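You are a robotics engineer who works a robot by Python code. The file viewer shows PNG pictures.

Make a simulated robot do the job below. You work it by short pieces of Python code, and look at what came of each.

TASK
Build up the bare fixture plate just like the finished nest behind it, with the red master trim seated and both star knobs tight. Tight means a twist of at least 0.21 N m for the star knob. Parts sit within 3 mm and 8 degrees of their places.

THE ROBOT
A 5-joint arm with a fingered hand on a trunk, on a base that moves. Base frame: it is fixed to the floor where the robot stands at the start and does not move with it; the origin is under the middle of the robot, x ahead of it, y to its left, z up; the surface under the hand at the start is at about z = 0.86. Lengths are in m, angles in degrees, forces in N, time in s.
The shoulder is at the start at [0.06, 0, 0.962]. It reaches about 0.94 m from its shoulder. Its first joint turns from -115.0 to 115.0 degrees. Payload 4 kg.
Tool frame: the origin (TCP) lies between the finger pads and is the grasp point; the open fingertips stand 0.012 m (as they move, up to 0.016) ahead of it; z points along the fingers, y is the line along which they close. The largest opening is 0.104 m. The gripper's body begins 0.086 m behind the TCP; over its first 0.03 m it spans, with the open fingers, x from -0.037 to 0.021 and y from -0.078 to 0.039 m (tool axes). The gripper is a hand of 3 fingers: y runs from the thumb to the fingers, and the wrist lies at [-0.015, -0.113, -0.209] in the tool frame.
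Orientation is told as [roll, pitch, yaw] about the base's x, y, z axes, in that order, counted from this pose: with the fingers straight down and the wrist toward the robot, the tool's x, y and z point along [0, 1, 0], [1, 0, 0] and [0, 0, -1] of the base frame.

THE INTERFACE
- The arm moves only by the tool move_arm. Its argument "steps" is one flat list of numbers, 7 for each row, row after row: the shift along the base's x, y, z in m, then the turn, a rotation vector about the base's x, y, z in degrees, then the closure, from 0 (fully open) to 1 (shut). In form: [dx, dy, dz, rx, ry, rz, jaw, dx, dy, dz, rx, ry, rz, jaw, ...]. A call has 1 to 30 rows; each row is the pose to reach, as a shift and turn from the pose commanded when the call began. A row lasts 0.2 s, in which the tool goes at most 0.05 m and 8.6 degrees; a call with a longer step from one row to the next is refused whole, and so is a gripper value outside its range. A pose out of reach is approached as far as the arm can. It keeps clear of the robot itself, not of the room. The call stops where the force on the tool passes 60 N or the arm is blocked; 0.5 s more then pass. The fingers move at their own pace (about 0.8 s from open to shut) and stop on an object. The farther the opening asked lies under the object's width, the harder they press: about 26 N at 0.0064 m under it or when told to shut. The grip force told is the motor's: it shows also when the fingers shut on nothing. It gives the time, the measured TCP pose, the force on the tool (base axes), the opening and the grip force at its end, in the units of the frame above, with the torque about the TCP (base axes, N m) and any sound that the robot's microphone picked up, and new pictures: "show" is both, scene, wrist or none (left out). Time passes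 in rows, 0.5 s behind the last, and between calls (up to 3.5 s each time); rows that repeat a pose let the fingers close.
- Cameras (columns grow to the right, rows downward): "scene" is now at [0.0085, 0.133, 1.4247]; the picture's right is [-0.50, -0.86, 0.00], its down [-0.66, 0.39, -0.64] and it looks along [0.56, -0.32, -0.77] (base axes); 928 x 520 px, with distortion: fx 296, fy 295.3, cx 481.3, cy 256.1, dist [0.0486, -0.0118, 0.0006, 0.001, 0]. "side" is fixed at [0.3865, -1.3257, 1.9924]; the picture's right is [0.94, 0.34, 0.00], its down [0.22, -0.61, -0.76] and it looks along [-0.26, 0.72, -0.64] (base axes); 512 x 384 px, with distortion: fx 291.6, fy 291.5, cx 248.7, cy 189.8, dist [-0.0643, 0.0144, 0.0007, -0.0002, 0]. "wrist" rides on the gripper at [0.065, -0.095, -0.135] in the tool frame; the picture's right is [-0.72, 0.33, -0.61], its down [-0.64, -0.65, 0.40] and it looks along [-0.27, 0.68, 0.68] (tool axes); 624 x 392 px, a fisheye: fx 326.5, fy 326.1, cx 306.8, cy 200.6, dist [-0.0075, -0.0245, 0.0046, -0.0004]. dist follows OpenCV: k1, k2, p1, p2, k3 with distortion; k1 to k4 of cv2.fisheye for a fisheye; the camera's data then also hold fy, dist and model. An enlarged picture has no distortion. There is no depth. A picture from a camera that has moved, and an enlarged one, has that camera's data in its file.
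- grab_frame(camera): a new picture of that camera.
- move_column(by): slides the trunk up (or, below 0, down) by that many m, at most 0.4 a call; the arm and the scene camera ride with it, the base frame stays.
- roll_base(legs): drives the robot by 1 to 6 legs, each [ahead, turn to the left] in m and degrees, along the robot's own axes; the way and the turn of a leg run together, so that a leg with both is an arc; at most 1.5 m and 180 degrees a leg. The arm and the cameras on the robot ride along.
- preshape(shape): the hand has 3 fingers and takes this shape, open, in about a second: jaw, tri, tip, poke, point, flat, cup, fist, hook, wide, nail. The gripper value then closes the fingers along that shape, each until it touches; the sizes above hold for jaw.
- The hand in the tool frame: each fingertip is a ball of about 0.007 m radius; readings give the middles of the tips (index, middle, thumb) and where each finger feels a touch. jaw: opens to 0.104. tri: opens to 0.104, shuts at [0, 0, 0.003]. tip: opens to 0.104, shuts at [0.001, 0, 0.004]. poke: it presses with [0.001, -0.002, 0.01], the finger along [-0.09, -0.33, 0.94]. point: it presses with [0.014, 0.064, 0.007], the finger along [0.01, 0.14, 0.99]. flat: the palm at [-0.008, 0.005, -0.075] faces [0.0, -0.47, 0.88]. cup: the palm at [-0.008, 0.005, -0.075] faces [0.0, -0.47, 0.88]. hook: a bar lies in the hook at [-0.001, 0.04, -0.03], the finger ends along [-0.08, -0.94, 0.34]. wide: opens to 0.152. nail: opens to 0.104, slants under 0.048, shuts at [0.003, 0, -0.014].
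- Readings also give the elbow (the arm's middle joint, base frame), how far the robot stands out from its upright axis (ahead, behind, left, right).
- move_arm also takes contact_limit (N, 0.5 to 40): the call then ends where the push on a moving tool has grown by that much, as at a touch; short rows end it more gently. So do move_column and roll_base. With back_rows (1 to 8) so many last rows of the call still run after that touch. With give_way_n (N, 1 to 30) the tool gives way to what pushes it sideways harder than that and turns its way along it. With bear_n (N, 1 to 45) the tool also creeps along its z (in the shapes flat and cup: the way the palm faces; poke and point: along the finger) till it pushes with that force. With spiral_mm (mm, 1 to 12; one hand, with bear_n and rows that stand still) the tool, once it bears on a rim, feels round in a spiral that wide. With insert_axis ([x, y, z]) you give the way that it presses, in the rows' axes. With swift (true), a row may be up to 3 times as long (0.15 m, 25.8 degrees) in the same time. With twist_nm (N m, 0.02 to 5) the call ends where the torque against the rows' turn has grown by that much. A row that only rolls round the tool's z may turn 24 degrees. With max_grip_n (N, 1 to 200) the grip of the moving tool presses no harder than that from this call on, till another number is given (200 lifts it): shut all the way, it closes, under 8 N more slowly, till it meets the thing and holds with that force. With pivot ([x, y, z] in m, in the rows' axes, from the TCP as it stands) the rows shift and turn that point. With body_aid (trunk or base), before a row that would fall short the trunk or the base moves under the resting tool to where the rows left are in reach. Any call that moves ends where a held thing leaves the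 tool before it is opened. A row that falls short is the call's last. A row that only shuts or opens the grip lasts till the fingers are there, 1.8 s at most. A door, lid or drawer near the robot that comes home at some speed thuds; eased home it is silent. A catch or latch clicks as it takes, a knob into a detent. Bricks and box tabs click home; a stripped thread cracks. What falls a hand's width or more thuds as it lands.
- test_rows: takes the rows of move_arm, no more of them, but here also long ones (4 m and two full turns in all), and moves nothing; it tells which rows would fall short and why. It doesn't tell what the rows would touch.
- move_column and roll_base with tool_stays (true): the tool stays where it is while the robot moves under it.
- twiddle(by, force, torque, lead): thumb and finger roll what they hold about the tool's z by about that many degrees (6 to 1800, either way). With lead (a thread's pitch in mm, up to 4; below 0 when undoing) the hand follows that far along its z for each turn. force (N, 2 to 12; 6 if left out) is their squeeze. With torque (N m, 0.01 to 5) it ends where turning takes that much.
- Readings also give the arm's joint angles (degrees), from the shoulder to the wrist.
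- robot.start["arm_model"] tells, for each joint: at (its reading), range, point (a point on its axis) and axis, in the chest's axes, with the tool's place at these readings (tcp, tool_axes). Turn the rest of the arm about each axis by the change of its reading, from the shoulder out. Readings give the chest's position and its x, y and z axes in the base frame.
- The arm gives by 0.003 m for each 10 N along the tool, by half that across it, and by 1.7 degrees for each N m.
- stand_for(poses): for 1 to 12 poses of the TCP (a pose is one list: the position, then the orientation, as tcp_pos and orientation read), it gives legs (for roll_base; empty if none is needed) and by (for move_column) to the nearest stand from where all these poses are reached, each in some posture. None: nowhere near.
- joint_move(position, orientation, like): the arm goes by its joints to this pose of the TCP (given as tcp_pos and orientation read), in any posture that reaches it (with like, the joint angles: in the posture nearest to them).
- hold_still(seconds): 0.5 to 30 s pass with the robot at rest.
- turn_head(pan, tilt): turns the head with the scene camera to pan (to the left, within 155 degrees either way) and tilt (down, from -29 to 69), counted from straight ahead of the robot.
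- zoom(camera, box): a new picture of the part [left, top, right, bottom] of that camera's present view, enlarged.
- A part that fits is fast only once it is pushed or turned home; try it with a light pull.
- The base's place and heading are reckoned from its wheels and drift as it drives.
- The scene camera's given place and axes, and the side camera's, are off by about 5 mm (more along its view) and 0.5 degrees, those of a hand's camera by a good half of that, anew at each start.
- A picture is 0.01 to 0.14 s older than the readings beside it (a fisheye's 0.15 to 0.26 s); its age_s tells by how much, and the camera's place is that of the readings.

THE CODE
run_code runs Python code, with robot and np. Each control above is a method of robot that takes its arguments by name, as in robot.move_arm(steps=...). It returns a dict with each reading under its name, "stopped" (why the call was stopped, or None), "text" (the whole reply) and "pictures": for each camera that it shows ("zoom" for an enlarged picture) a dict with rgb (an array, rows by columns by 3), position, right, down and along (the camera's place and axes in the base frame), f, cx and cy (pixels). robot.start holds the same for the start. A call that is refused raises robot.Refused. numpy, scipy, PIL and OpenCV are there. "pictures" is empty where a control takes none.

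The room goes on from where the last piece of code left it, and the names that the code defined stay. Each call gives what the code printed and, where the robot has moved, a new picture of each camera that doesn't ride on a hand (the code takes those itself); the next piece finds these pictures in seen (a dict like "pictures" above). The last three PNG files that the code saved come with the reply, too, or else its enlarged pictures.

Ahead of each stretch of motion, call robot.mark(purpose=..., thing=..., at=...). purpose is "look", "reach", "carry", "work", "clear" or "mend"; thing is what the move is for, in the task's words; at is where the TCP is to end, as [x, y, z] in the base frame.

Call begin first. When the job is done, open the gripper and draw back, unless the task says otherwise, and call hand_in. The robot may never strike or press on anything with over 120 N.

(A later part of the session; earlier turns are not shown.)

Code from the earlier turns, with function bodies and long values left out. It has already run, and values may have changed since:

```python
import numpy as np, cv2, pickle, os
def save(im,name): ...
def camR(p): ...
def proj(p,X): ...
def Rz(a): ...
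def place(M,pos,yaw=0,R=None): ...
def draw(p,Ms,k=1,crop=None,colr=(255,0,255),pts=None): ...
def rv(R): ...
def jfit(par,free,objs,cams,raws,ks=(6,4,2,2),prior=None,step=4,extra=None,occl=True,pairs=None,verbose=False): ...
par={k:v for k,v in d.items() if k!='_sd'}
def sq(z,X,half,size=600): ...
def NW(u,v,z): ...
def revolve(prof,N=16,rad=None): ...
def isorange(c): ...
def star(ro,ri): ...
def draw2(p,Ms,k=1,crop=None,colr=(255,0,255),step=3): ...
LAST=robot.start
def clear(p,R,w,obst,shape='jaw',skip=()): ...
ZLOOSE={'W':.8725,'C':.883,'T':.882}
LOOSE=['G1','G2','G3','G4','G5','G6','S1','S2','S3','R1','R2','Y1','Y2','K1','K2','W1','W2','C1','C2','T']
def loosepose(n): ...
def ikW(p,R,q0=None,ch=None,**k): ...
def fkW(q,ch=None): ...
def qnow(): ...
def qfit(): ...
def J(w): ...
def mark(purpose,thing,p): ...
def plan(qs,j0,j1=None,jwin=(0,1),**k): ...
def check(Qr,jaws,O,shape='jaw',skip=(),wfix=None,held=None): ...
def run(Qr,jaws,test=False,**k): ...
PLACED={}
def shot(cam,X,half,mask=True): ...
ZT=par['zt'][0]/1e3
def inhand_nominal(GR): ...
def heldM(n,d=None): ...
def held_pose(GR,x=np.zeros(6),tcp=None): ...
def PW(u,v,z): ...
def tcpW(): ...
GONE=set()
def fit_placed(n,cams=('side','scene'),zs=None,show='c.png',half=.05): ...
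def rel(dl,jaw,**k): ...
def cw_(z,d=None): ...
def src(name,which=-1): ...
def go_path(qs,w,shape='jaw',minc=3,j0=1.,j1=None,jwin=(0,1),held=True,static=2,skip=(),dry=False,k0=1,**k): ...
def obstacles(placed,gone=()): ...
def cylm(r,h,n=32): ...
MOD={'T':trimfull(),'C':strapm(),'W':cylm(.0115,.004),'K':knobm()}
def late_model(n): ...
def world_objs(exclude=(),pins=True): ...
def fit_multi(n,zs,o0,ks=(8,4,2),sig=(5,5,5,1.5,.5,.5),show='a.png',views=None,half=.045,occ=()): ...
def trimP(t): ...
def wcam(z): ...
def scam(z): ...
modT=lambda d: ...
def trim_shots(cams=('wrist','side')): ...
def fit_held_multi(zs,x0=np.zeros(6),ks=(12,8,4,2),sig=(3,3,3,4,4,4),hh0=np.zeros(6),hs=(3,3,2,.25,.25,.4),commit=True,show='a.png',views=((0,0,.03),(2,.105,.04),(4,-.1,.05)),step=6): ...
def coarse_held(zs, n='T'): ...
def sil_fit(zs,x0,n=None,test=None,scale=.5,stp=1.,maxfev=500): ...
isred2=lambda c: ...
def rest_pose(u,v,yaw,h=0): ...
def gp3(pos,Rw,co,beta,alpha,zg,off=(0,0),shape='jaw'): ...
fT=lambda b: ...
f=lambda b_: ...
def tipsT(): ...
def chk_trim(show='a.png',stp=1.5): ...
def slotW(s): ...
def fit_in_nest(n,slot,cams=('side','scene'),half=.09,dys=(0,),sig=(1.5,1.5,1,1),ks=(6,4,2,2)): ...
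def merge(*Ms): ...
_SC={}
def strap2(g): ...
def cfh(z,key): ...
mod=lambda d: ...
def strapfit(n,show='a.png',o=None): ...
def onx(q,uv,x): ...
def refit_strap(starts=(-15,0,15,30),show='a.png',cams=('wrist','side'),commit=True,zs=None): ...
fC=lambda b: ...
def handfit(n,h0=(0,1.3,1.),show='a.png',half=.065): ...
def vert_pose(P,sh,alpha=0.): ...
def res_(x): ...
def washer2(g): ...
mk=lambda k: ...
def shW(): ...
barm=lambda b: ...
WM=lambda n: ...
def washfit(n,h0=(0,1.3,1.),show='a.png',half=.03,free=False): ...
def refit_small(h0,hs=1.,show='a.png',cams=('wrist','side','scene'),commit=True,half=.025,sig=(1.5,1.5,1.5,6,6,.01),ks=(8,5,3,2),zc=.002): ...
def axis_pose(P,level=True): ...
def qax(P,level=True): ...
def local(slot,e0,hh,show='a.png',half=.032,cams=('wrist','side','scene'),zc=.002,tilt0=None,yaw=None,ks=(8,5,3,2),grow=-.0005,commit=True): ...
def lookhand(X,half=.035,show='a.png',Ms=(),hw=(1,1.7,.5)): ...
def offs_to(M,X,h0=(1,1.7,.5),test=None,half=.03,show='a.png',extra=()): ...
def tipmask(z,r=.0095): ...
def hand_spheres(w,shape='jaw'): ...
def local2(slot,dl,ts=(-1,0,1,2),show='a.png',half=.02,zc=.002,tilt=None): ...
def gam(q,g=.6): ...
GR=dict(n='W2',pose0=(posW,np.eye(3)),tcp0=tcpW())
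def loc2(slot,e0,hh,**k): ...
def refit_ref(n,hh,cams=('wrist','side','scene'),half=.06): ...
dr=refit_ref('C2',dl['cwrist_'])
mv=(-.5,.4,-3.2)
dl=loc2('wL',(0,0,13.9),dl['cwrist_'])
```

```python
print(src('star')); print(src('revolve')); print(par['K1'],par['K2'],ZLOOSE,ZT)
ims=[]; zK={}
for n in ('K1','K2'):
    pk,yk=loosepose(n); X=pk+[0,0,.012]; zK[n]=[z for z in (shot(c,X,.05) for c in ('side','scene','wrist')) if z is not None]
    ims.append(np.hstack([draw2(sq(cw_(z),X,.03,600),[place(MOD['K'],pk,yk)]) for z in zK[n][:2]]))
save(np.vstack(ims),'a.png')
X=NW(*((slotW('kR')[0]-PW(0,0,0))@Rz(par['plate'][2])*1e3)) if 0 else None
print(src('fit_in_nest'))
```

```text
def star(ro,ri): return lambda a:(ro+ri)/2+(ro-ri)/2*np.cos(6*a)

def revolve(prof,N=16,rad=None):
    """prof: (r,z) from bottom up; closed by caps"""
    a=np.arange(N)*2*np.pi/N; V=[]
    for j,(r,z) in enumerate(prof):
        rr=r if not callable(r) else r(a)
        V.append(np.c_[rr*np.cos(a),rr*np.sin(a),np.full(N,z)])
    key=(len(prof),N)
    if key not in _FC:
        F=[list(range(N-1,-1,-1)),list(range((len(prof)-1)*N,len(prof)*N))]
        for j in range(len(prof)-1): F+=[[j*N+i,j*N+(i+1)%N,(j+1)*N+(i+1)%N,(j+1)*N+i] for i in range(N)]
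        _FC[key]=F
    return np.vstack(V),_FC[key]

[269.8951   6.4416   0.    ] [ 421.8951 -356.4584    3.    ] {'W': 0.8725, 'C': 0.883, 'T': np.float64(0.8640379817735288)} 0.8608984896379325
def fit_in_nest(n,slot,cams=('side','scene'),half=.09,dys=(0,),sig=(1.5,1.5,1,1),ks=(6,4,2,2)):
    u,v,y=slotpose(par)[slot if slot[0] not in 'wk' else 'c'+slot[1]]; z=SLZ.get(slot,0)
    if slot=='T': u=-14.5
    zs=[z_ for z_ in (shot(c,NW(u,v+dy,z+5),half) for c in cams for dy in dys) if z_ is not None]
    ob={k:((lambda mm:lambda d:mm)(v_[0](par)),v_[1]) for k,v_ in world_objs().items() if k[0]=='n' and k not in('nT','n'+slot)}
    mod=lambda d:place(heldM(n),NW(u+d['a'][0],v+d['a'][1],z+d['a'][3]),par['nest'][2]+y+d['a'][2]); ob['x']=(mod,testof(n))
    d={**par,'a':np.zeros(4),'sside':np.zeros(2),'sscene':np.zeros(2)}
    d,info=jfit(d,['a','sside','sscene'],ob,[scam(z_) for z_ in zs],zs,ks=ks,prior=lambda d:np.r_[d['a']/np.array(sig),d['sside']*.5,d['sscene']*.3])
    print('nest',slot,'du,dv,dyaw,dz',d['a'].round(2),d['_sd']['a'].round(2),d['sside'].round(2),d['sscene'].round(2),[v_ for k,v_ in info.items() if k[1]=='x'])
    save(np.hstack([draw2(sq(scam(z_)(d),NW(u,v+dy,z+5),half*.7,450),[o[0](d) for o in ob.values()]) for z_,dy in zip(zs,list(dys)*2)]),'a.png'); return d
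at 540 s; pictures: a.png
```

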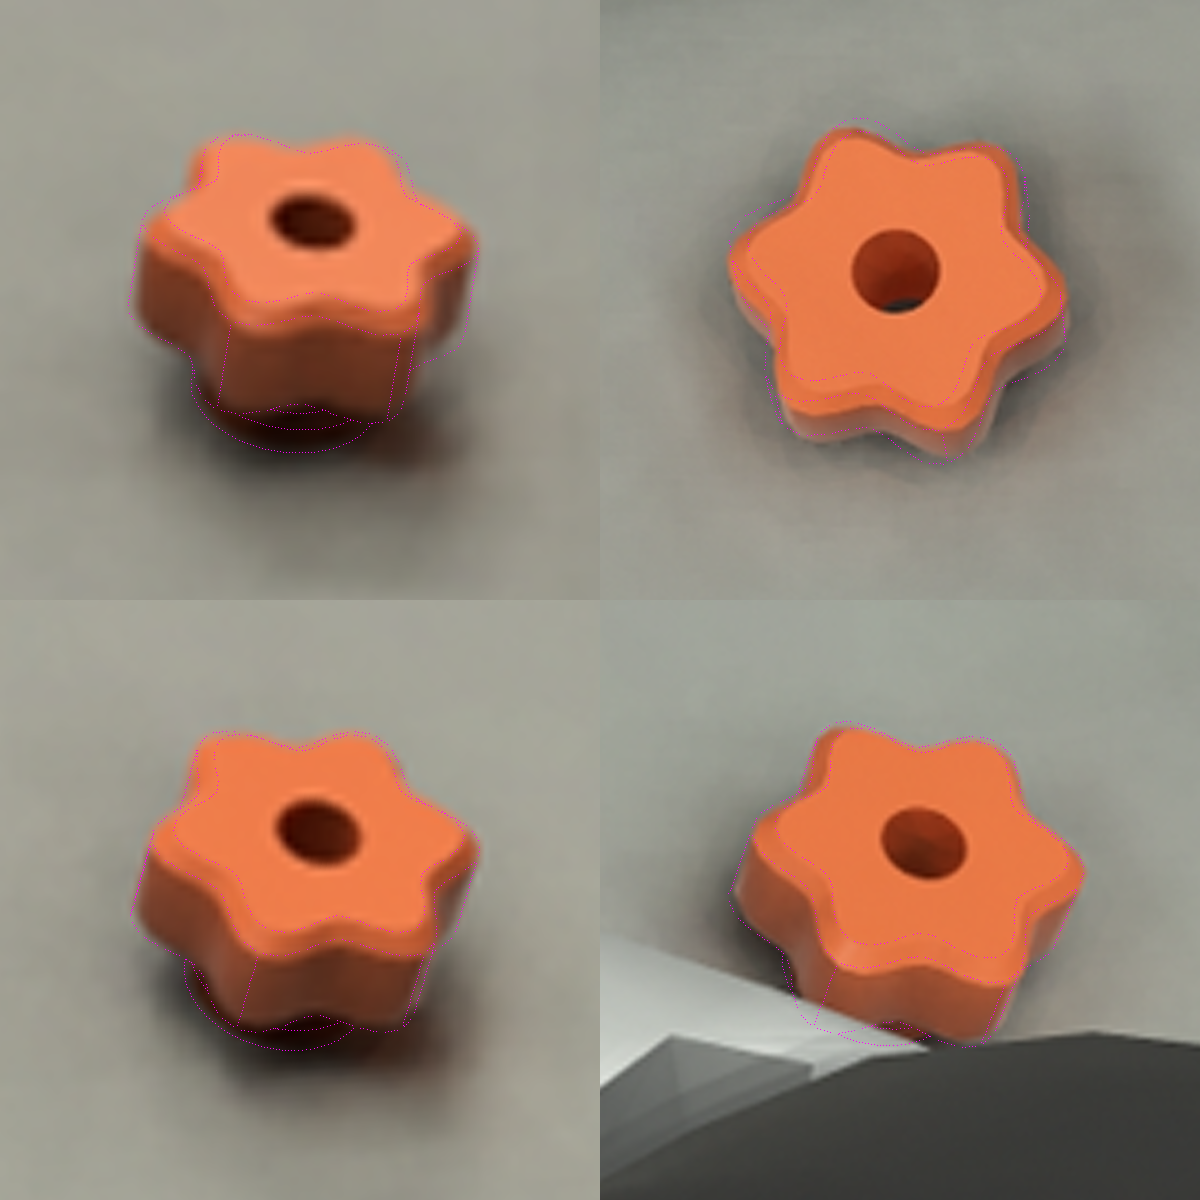

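```python
def knob2(g):
    ro,ri,z0,z1,zt,ch,rh=np.array(g)/1e3
    a=revolve([(.0095,0),(.0095,.003),(.0075,.0035),(.0075,z0-.0001),(star(ro,ri),z0),(star(ro,ri),z1),(star(ro-ch,ri-ch*ri/ro),zt)],48); b=cylm(rh,.00003,24)
    V,F=merge(a,(b[0]+[0,0,zt+.00002],b[1])); return V,_SC.setdefault('FK',F)
g0=np.array([17,13,9,20.5,22,1.8,4.3]); d={**par,'g':g0.copy(),'K1':np.r_[par['K1'][:2],5.],'K2':np.r_[par['K2'][:2],3.],'ss':np.zeros(3)}
mk=lambda k:(lambda d:place(knob2(d['g']),[d[k][0]/1e3,d[k][1]/1e3,ZT],d[k][2]))
zz=zK['K1'][:2]+zK['K2'][:2]; cs=[(lambda q,s_:lambda d:{**q,'position':q['position']+s_*d['ss']/1e3})(cw_(z),z['cam']=='scene') for z in zz]
d,info=jfit(d,['g','K1','K2','ss'],{'a':(mk('K1'),isorange),'b':(mk('K2'),isorange)},cs,zz,ks=(4,3,2),step=3,prior=lambda d:np.r_[(d['g']-g0)*.7,d['ss']*1.])
print(d['g'].round(2),d['K1'].round(2),d['K2'].round(2),d['ss'].round(2),info)
gK=d['g'].copy(); MOD['K']=knob2(gK); par['K1']=d['K1'].copy(); par['K2']=d['K2'].copy()
save(np.hstack([draw2(sq(c(d),loosepose(n)[0]+[0,0,.012],.025,450),[mk(n)(d)]) for c,n in zip(cs,('K1','K1','K2','K2'))]),'a.png')
pg,Rg,y=vert_pose(loosepose('K1')[0]+[0,0,.0185],shW()); print(y,ikW(pg,Rg,q0=qnow()),clear(pg,Rg,.052,obstacles(PLACED,GONE|{'K1'}),'tip'))
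```

```text
[16.87 13.25  9.78 19.54 21.67  1.87  4.34] [269.84   6.84   6.09] [ 421.94 -356.1     3.72] [ 0.29  0.45 -0.36] {(0, 'a'): (109, 0.21), (1, 'a'): (96, 0.09), (2, 'b'): (132, 0.14), (3, 'b'): (148, 0.12)}
18.27023561752937 (array([-76.0951,  23.1325, 140.0605, -20.1867,   0.0013]), np.float64(1.6534091564300313e-09), array([0.0017, 0.0006, 0.0012])) [(np.float64(7.5), 'table'), (np.float64(12.2), 'plate'), (np.float64(43.5), 'T'), (np.float64(44.6), 'S3')]
at 540 s; pictures: a.png
```

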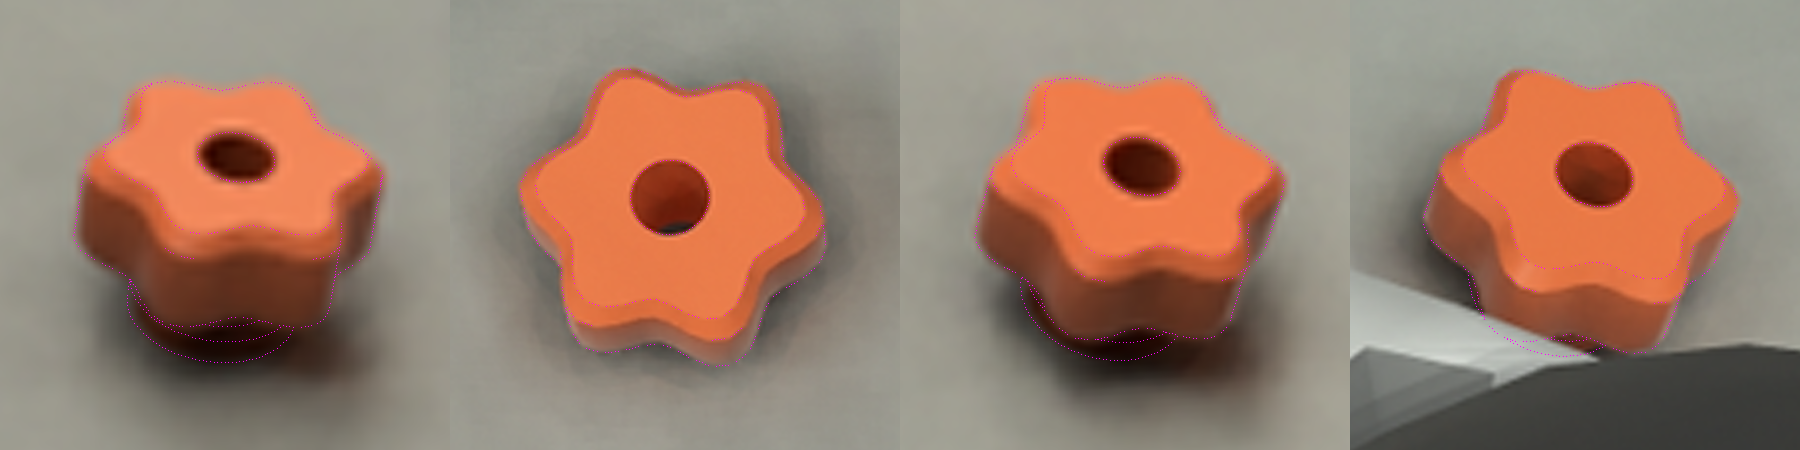

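```python
r=rel([(0,-.2,-2.5),(0,-.3,-5)],1.)
PLACED['W2']='wL'
qm=ikW(*vert_pose([.33,.05,.985],shW())[:2],q0=qnow())[0]; qa=ikW(pg+[-.002,-.0015,.055],Rg,q0=qnow())[0]; qh=ikW(pg+[-.002,-.0015,.018],Rg,q0=qnow())[0]
p,R=tcpW(); q0=qfit(); ql=ikW(p+[0,0,.04],R,q0=qnow())[0]
Qr,js=plan([ql,qm,qa,qh],J(.03),J(.05),jwin=(.2,.7)); c,lim=check(Qr[1:],js[1:],obstacles(PLACED,GONE-{'W2'}),'tip',skip=('W2',)); assert c>5 and not lim
k=3
mark('clear','washer',fkW(Qr[k-1])[0]); r=run(np.vstack([q0,q0,Qr[:k]]),np.r_[J(.03),J(.03),js[:k]]); GONE.discard('W2')
fit_placed('W2',cams=('side',),half=.04)
```

```text
t 541.0 W [425.9 106.4 933.1] ori [ 0.1  0.3 22.6] F(W) [-0.8 -1.   0.5] M [0.05, 0.04, 0.03] w 0.0178 g 6.1 q [-80.6  34.3 103.3   5.7   0.2] chest z 1.1199 stopped None
    fingertips: [[0.0002, 0.0154, 0.0041], [-0.0079, -0.0026, -0.0589], [0.0005, -0.0175, 0.0031]] | touch: [[0.0009, 0.0109, 0.0041], -, [0.0011, -0.0108, 0.0029]]
rows 9 min clearance (np.float64(8.9), 'K1', 8)  q end [-76.   19.4 140.8 -17.2  -0.1]
t 543.1 W [398.   89.8 975.2] ori [ 0.2  0.2 22. ] F(W) [ 0.3 -0.3  0.1] M [-0.01, 0.0, -0.01] w 0.0326 g 0.1 q [-80.   25.3 110.    7.8   0.2] chest z 1.1199 stopped None
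    fingertips: [[-0.0013, 0.0233, 0.0038], [-0.0096, -0.0026, -0.0474], [-0.0002, -0.0248, 0.0031]]
W2 in wL du,dv,dyaw,dz [0.05 0.36 0.04 0.28] sd [0.42 1.67 4.94 1.21] {'side': (45, 0.2)}
at 543 s; pictures: scene, side, c.png
```

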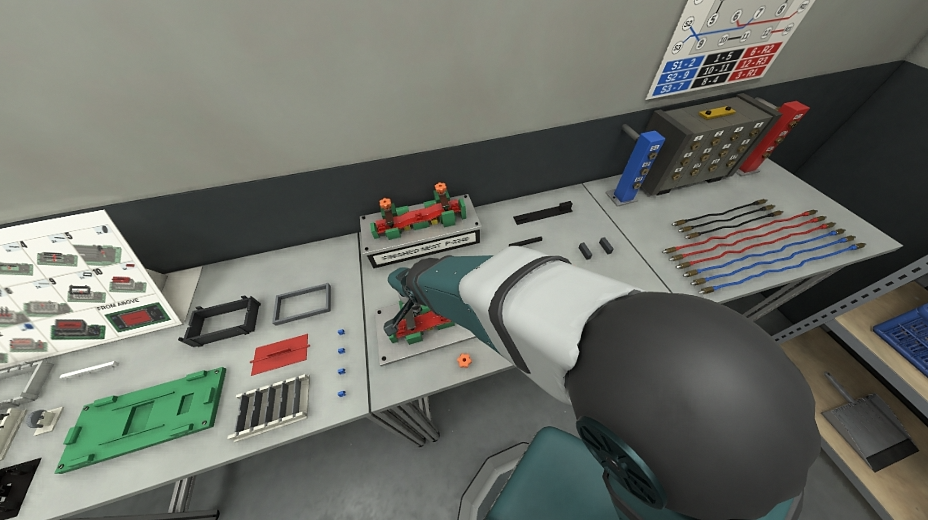

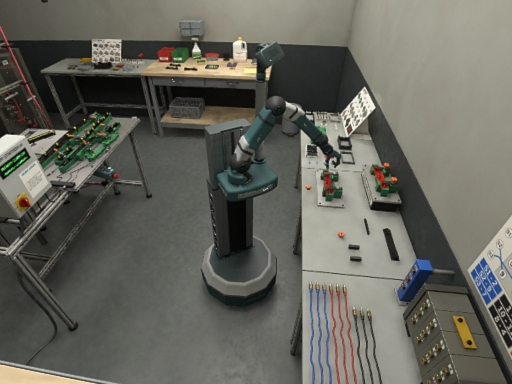

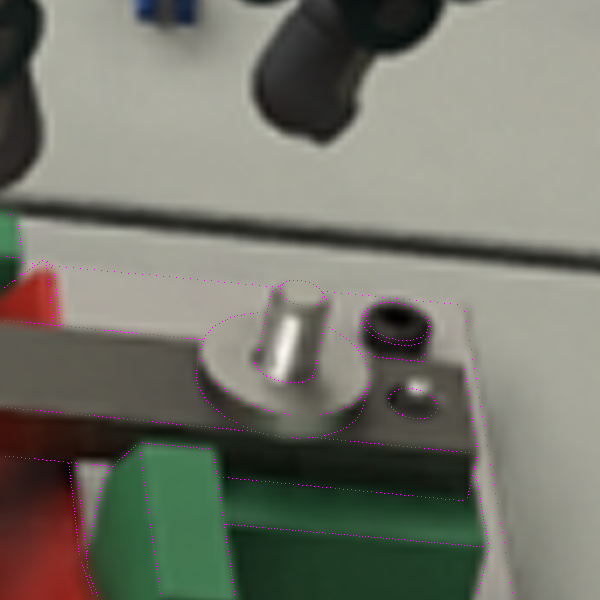

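```python
ps,ys=slotW('kL'); X=ps+[0,0,.006]; z=shot('wrist',X,.018); q=sq(cw_(z),X,.016,800)
save(q['rgb'],'b.png'); print(proj(q,X+[0,0,.005])-proj(q,X-[0,0,.005]))
mark('reach','star knob',pg)
r=run(np.vstack([Qr[k:],qh,qh,qh]),np.r_[js[k:],js[-1],js[-1],js[-1]])
def knobfit(n,h0=(2,1.7,.5),show='a.png',half=.03):
    pk,yk=loosepose(n); X=pk+[0,0,.014]; M=place(MOD['K'],pk,yk); z=shot('wrist',X,half*1.1); h0=np.array(h0,float)
    d,info=jfit({**par,'hw':h0.copy()},['hw'],{'o':(lambda d:M,isorange)},[cfh(z,'hw')],[z],ks=(26,14,8,4,2),step=3,prior=lambda d:(d['hw']-h0)*1.)
    p,R=tcpW(); T=np.array(LAST['fingertips'])[[0,2]]; Tw=p+d['hw']/1e3+T@R.T; yaw=np.degrees(np.arctan2(R[1,1],R[0,1]))
    print('hw',d['hw'].round(2),info,'tips',((Tw-pk)@Rz(yaw)*1e3).round(1),'tcp (W)',((p+d['hw']/1e3-pk)*1e3).round(2))
    zo=shot('side',X,.06); qo=sq(cw_(zo),X,.045,700); tb=[place(cylm(.007,.00001),t,R=np.linalg.inv(camR(qo))) for t in Tw]
    save(np.hstack([draw2(sq(cfh(z,'hw')(d),X,half,700),[M]),draw(qo,tb)]),show); return d,(p+d['hw']/1e3-pk)*1e3
dK,off=knobfit('K1')
```

```text
[[132.7751 -78.2728]]
t 545.2 W [265.4   3.8 896.8] ori [-0.1 -0.1 18.5] F(W) [-0.1  1.   0.7] M [-0.01, 0.01, -0.03] w 0.0477 g 0.1 q [-76.1  19.1 141.4 -17.6  -0.2] chest z 1.1199 stopped None
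    mean force: [0.02, -0.52, 0.17] | fingertips: [[-0.0002, 0.0317, 0.0043], [-0.0096, -0.0026, -0.0474], [-0.0003, -0.033, 0.0032]]
hw [2.43 1.65 0.57] {(0, 'o'): (370, 0.37)} tips [[ 29.3  -0.9  32.2]
 [-35.4  -1.   33.2]] tcp (W) [-2.02 -1.39 36.47]
at 545 s; pictures: scene, side, b.png, a.png
```

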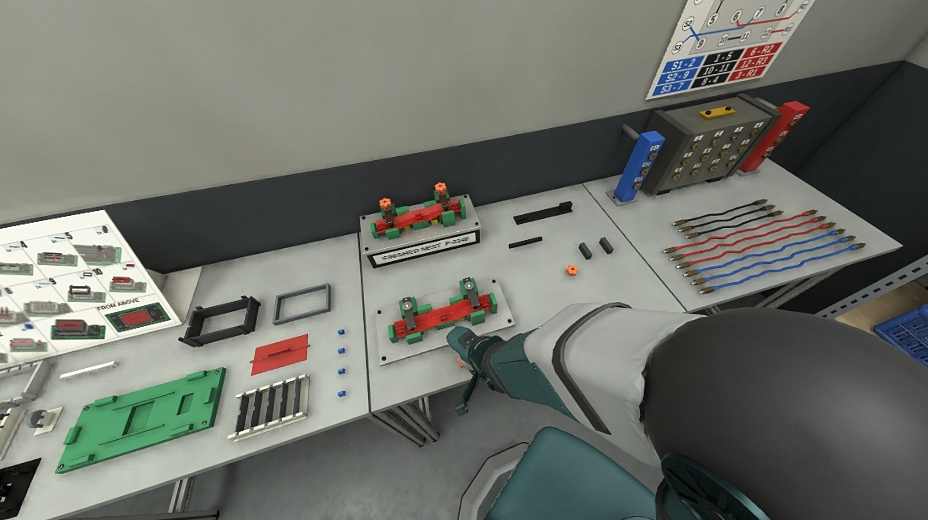

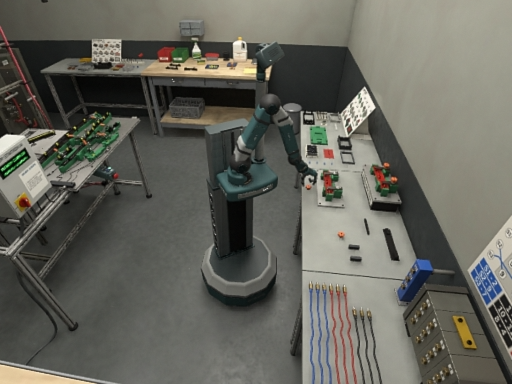

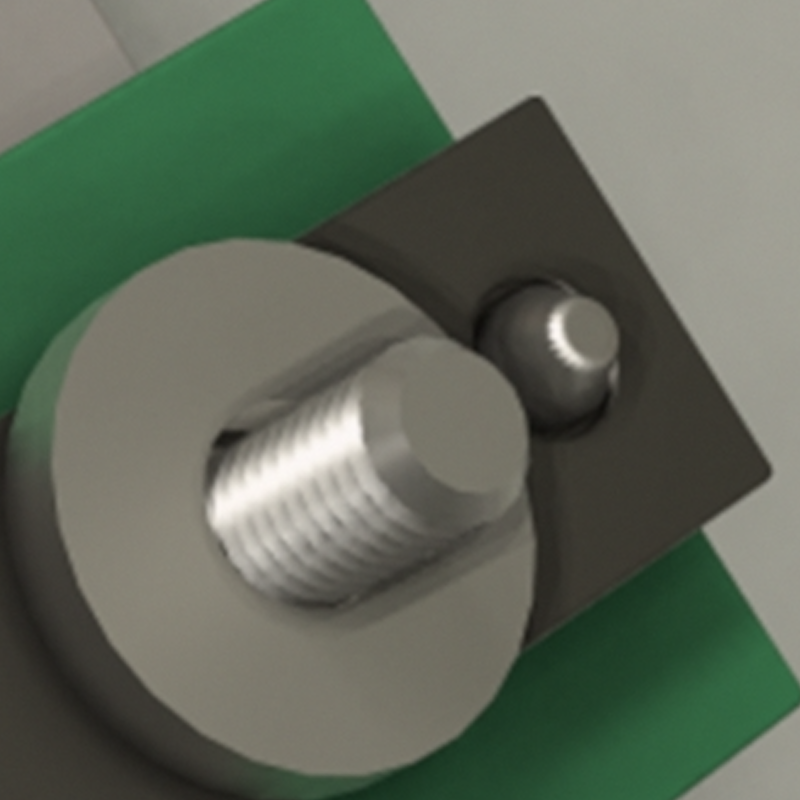

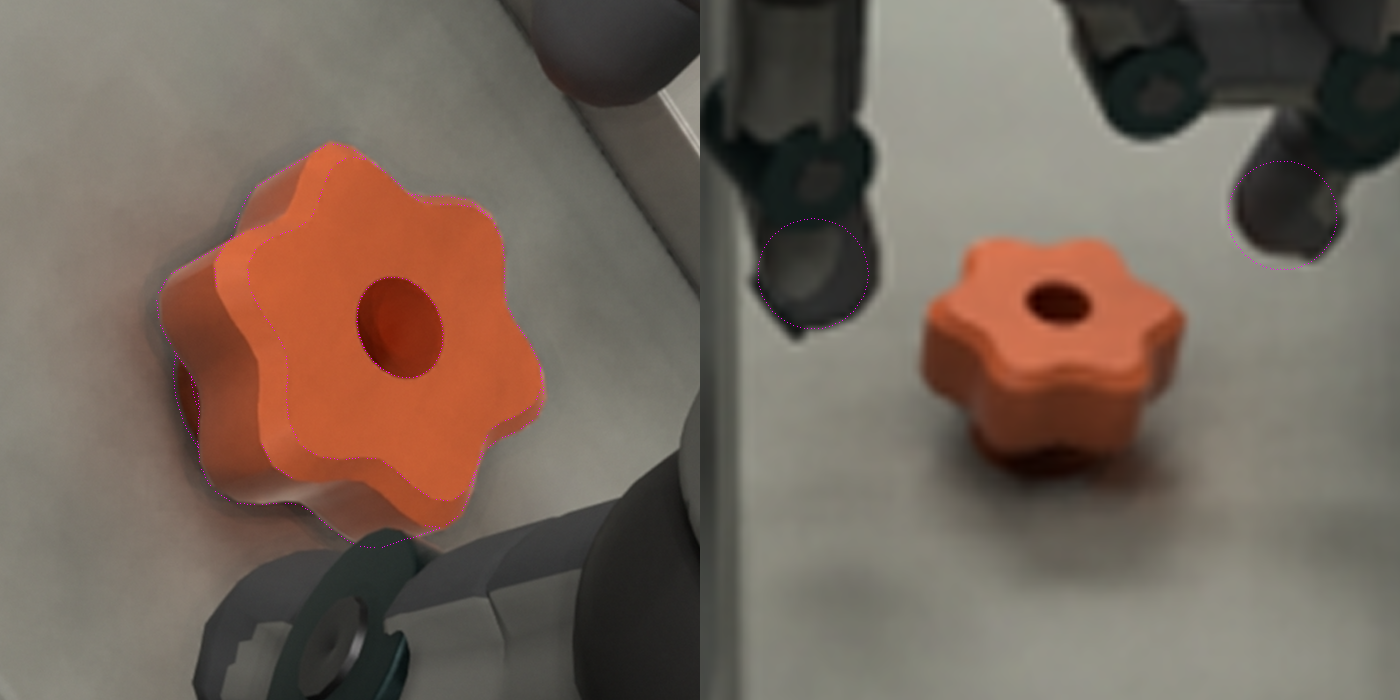

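```python
mv=(1.8,1.4,-18.2)
r=rel([(1,.7,-4),(1.7,1.3,-11),(1.8,1.4,-16),mv,mv,mv],J(.047))
dK,off=knobfit('K1',h0=dK['hw'])
```

```text
t 546.5 W [270.    4.4 878.5] ori [-0.2 -0.1 18.4] F(W) [-0.  -0.3  0.3] M [0.01, 0.01, -0.01] w 0.0476 g 0.1 q [-76.   23.  140.4 -20.5  -0.3] chest z 1.1199 stopped None
    mean force: [-0.13, -0.05, 0.02] | fingertips: [[0.0002, 0.0307, 0.004], [-0.0096, -0.0026, -0.0474], [-0.0001, -0.032, 0.0033]]
hw [2.18 1.68 0.6 ] {(0, 'o'): (318, 0.41)} tips [[ 32.7  -1.3  14.3]
 [-30.   -1.6  14.8]] tcp (W) [ 2.34 -0.77 18.2 ]
at 547 s; pictures: scene, side, a.png
```

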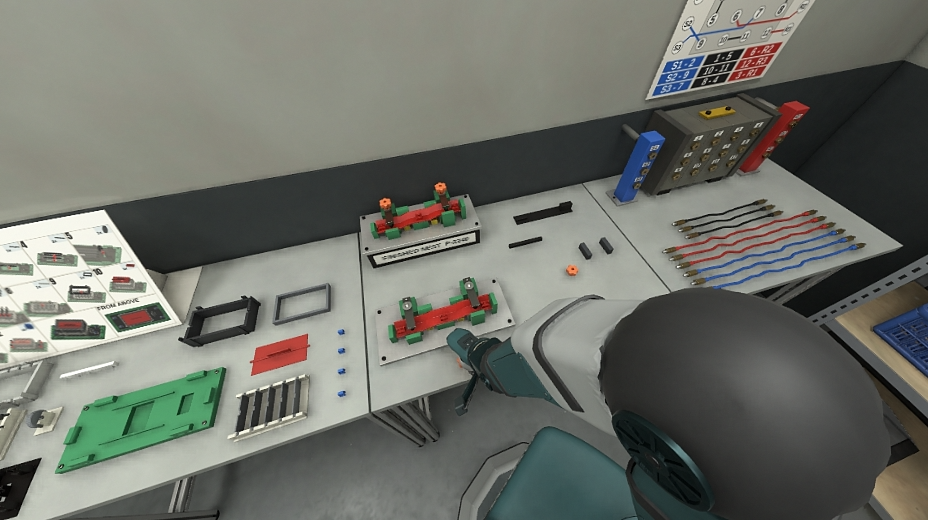

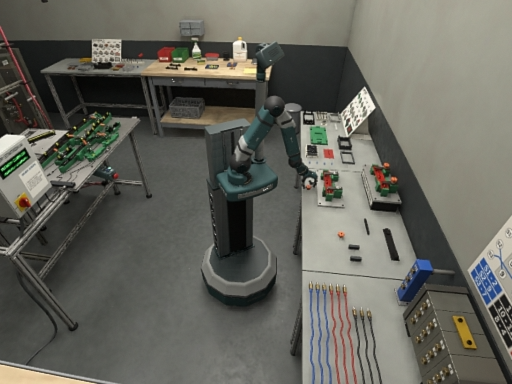

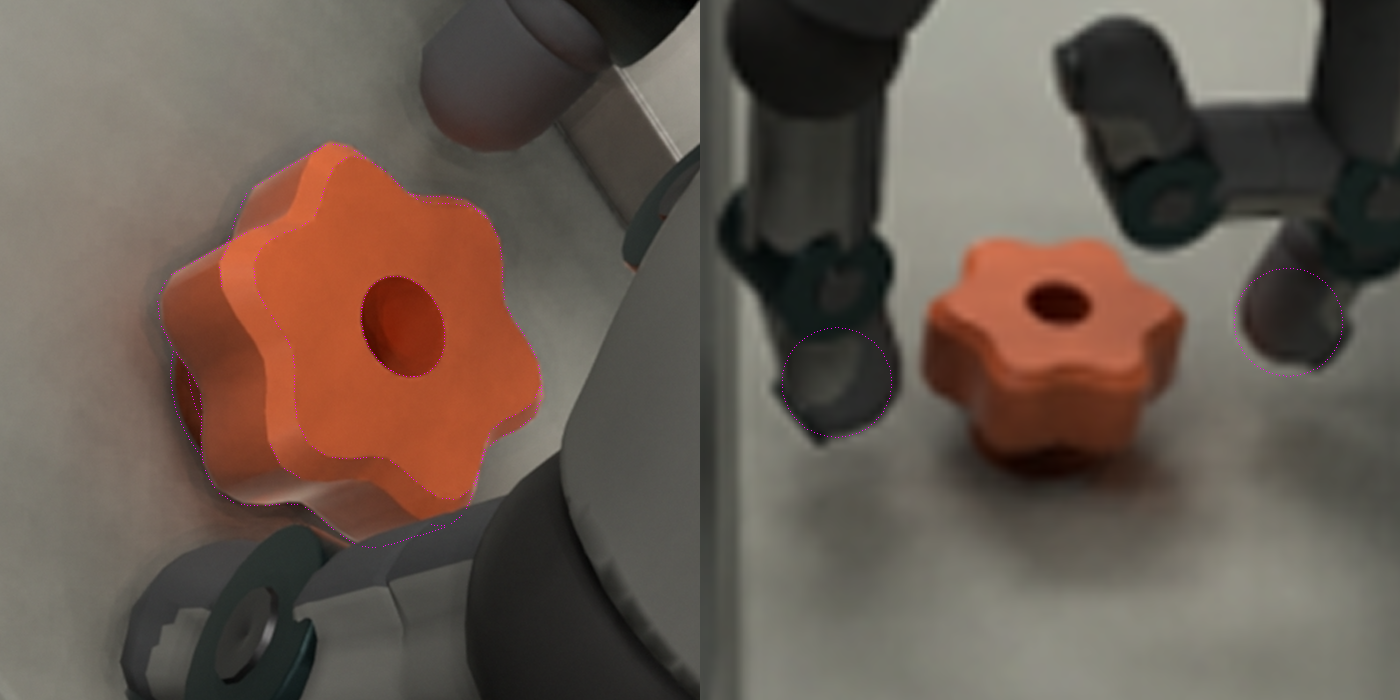

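```python
mv=(-1.8,.8,0)
r=rel([(*mv,J(.045)),(*mv,J(.041)),(*mv,1.),(*mv,1.),(*mv,1.)],1.,max_grip_n=8)
pk,yk=loosepose('K1'); GR=dict(n='K1',pose0=(pk-dK['hw']/1e3,Rz(yk)),tcp0=tcpW()); GR['t'],GR['R']=inhand_nominal(GR); GONE.add('K1')
sv=GR['t'].copy(),GR['R'].copy()
d=refit_small(dK['hw'],hs=.7,cams=('wrist','side'),half=.03,sig=(2,2,1,4,4,15),ks=(26,16,8,5,3,2),zc=.014); print(rv(held_pose(GR)[1]))
```

```text
t 548.9 W [268.    5.5 879.2] ori [-0.1 -0.1 18.5] F(W) [ 0.3 -0.6 -0.1] M [0.01, 0.0, -0.03] w 0.0269 g 8.1 q [-76.2  22.8 140.7 -20.6  -0.1] chest z 1.1199 stopped None
    mean force: [0.14, 0.03, -0.03] | fingertips: [[-0.0004, 0.0193, 0.0026], [-0.0079, -0.0033, -0.0551], [-0.0002, -0.019, 0.0028]] | touch: [[0.0012, 0.0156, 0.0025], -, [-0.0014, -0.0139, 0.0028]]
x [ 1.66  0.52 -0.15  0.52 -0.68  2.96] hw [2.1  1.76 0.69] [(266, 0.33), (64, 0.23)] W pos [271.6   7.6 860.8] axis tilt [-0.7 -0.5]
in tool [-0.11  1.41 19.11] [-0.4 -0.7]
[ 0.4869 -0.7031  9.0568]
at 549 s; pictures: scene, side, a.png
```

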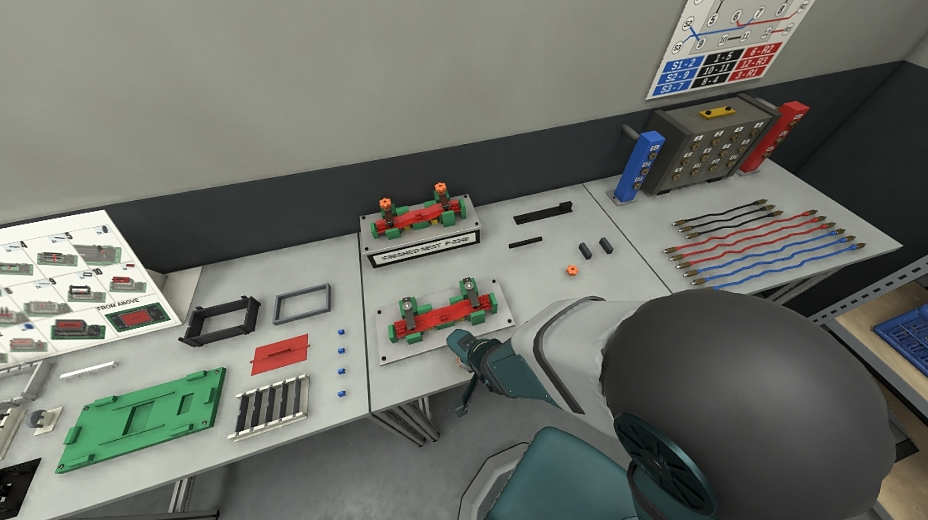

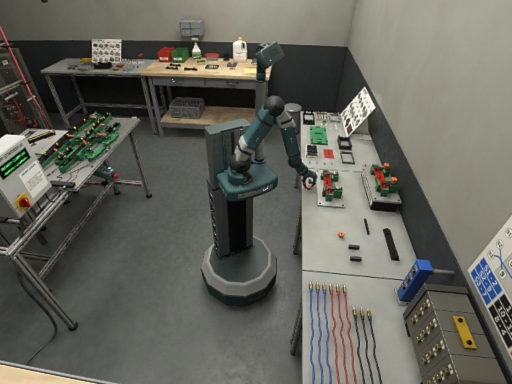

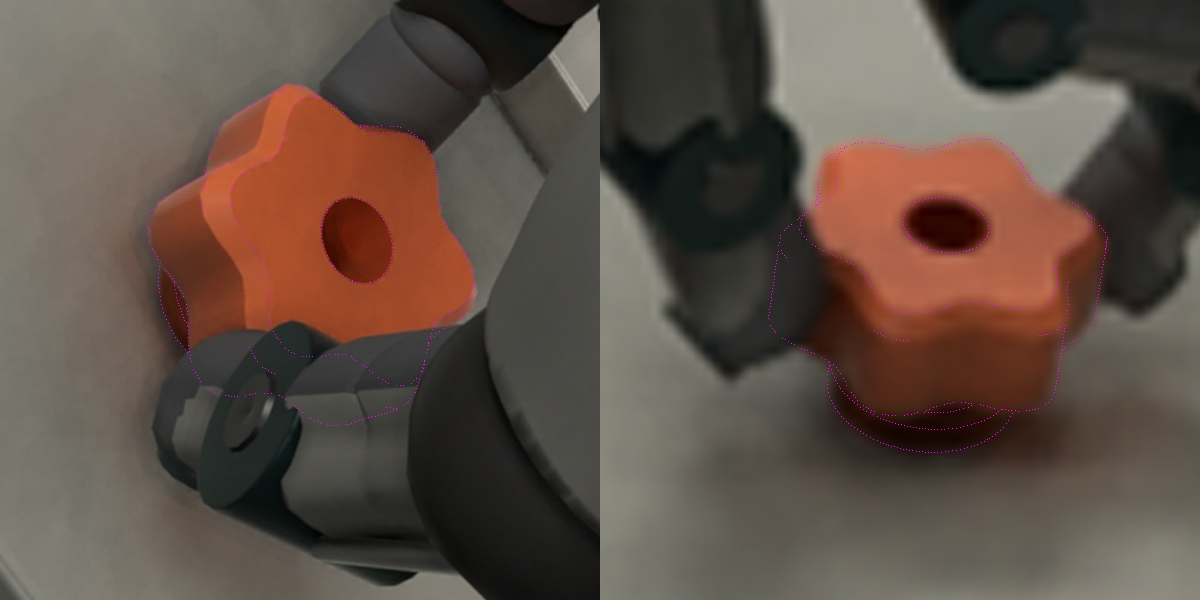

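```python
ps,ys=slotW('kL'); p,R=tcpW(); print(ps)
qs=[ikW(p+np.array(u),R,q0=qnow())[0] for u in ((0,0,.04),(.01,.005,.10))]
qs+=[qax([.38,.08,.975],False),qax(ps+[-.002,-.0017,.04],False),qax(ps+[-.0015,-.0012,.018],False)]
mark('carry','star knob',axis_pose(ps,False)[0])
r=go_path(qs,.027,'tip',static=3)
dl=loc2('kL',(0,0,18),(2.5,1.5,.5),zc=.012,half=.038); print(GR['t']*1e3)
```

```text
[0.428 0.106 0.923]
rows 9 min clearance (np.float64(6.9), 'held-studL', 8)  q end [-80.3  31.1 103.3   8.5   0. ]
t 551.6 W [426.4 105.2 960.6] ori [ 0.2 -0.2 22.4] F(W) [-0.3 -0.2  0.4] M [-0.01, 0.02, 0.02] w 0.0267 g 7.8 q [-80.5  30.9 103.7   8.2   0.4] chest z 1.1199 stopped None
    mean force: [0.42, 0.29, -0.39] | fingertips: [[-0.0004, 0.0193, 0.0026], [-0.0075, -0.0023, -0.0584], [-0.0002, -0.019, 0.0028]] | touch: [[0.0006, 0.016, 0.003], -, [-0.0004, -0.014, 0.0027]]
{'wr:studL': (12, 1.78), 'wr:R2': (259, 0.89), 'wr:C2': (272, 0.25), 'wr:W2': (160, 0.3), 'wr:held': (284, 0.31)}
LOCAL offset [ 0.74  0.8  17.84] sd [0.09 0.03 0.11] tilt [-0.5 -0.7] cams [array([ 0.4 ,  1.13, -0.15]), array([0., 0., 0.]), array([0., 0., 0.])]
{'wr:studL': (11, 1.24), 'wr:R2': (261, 0.8), 'wr:C2': (270, 0.24), 'wr:W2': (144, 0.21), 'wr:held': (271, 0.25), 'si:studL': (7, 0.64), 'si:R2': (49, 0.26), 'si:C2': (89, 0.22), 'si:W2': (46, 0.23), 'si:held': (85, 0.36), 'sc:R2': (28, 0.49), 'sc:C2': (119, 0.41), 'sc:W2': (16, 0.19)}
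LOCAL offset [-0.43  0.9  18.99] sd [0.08 0.04 0.08] tilt [ 0.1 -0.6] cams [array([0.22, 1.14, 0.11]), array([-0.05,  0.29,  0.34]), array([ 0.36, -0.1 ,  0.38])]
[ 0.0137  0.9771 18.6932]
at 552 s; pictures: scene, side, a.png
```

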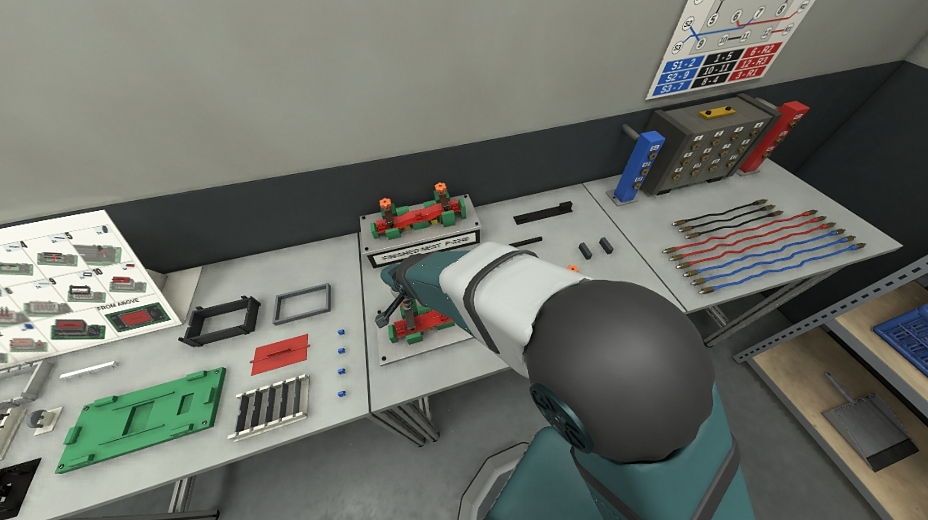

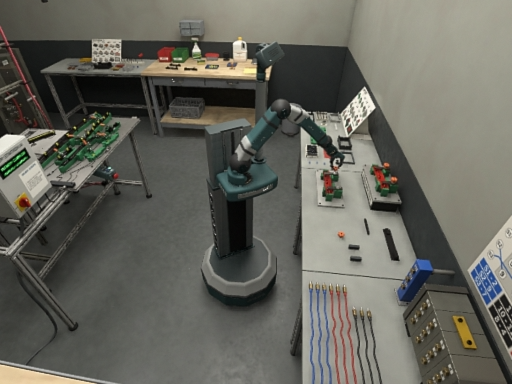

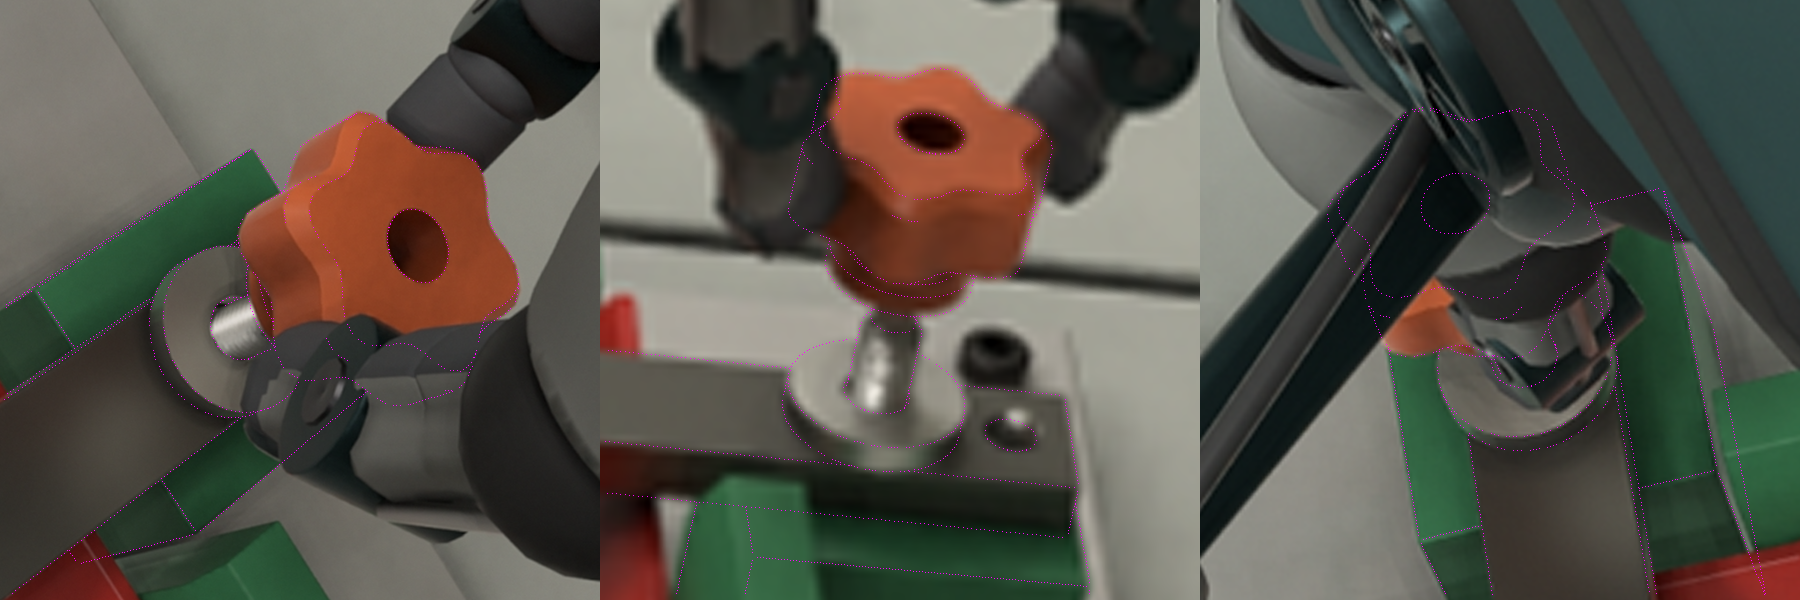

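```python
mv=(.3,-.8,-5.4)
r=rel([(.2,-.5,-2.5),mv,mv,mv,mv],1.)
dl=loc2('kL',(0,0,13.6),dl['cwrist_'],zc=.012,half=.038); print(GR['t']*1e3)
```

```text
t 552.7 W [423.6 104.1 954.4] ori [ 0.2 -0.1 22.4] F(W) [-0.2 -0.  -0.1] M [0.01, 0.01, -0.02] w 0.0267 g 7.4 q [-80.4  31.5 103.8   7.5   0.4] chest z 1.1199 stopped None
    mean force: [-0.45, 0.56, -0.21] | fingertips: [[-0.0004, 0.0193, 0.0026], [-0.0075, -0.0023, -0.0584], [-0.0002, -0.019, 0.0028]] | touch: [[0.0009, 0.0161, 0.0033], -, [-0.0014, -0.014, 0.0028]]
{'wr:studL': (4, 1.17), 'wr:R2': (250, 0.81), 'wr:C2': (243, 0.21), 'wr:W2': (144, 0.41), 'wr:held': (279, 0.29)}
LOCAL offset [ 0.74  0.35 12.14] sd [0.1  0.03 0.11] tilt [-0.3 -0.6] cams [array([3.37, 1.79, 0.26]), array([0., 0., 0.]), array([0., 0., 0.])]
{'wr:R2': (255, 0.77), 'wr:C2': (244, 0.25), 'wr:W2': (128, 0.25), 'wr:held': (266, 0.29), 'si:studL': (4, 0.3), 'si:R2': (50, 0.27), 'si:C2': (87, 0.24), 'si:W2': (44, 0.26), 'si:held': (79, 0.33), 'sc:R2': (14, 0.5), 'sc:C2': (121, 0.33)}
LOCAL offset [-0.52  0.45 13.33] sd [0.08 0.04 0.08] tilt [ 0.4 -0.6] cams [array([3.14, 1.75, 0.57]), array([-0.03,  0.26,  0.31]), array([-0.11,  0.24, -0.  ])]
[ 0.154   0.8031 18.5473]
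at 553 s; pictures: scene, side, a.png
```

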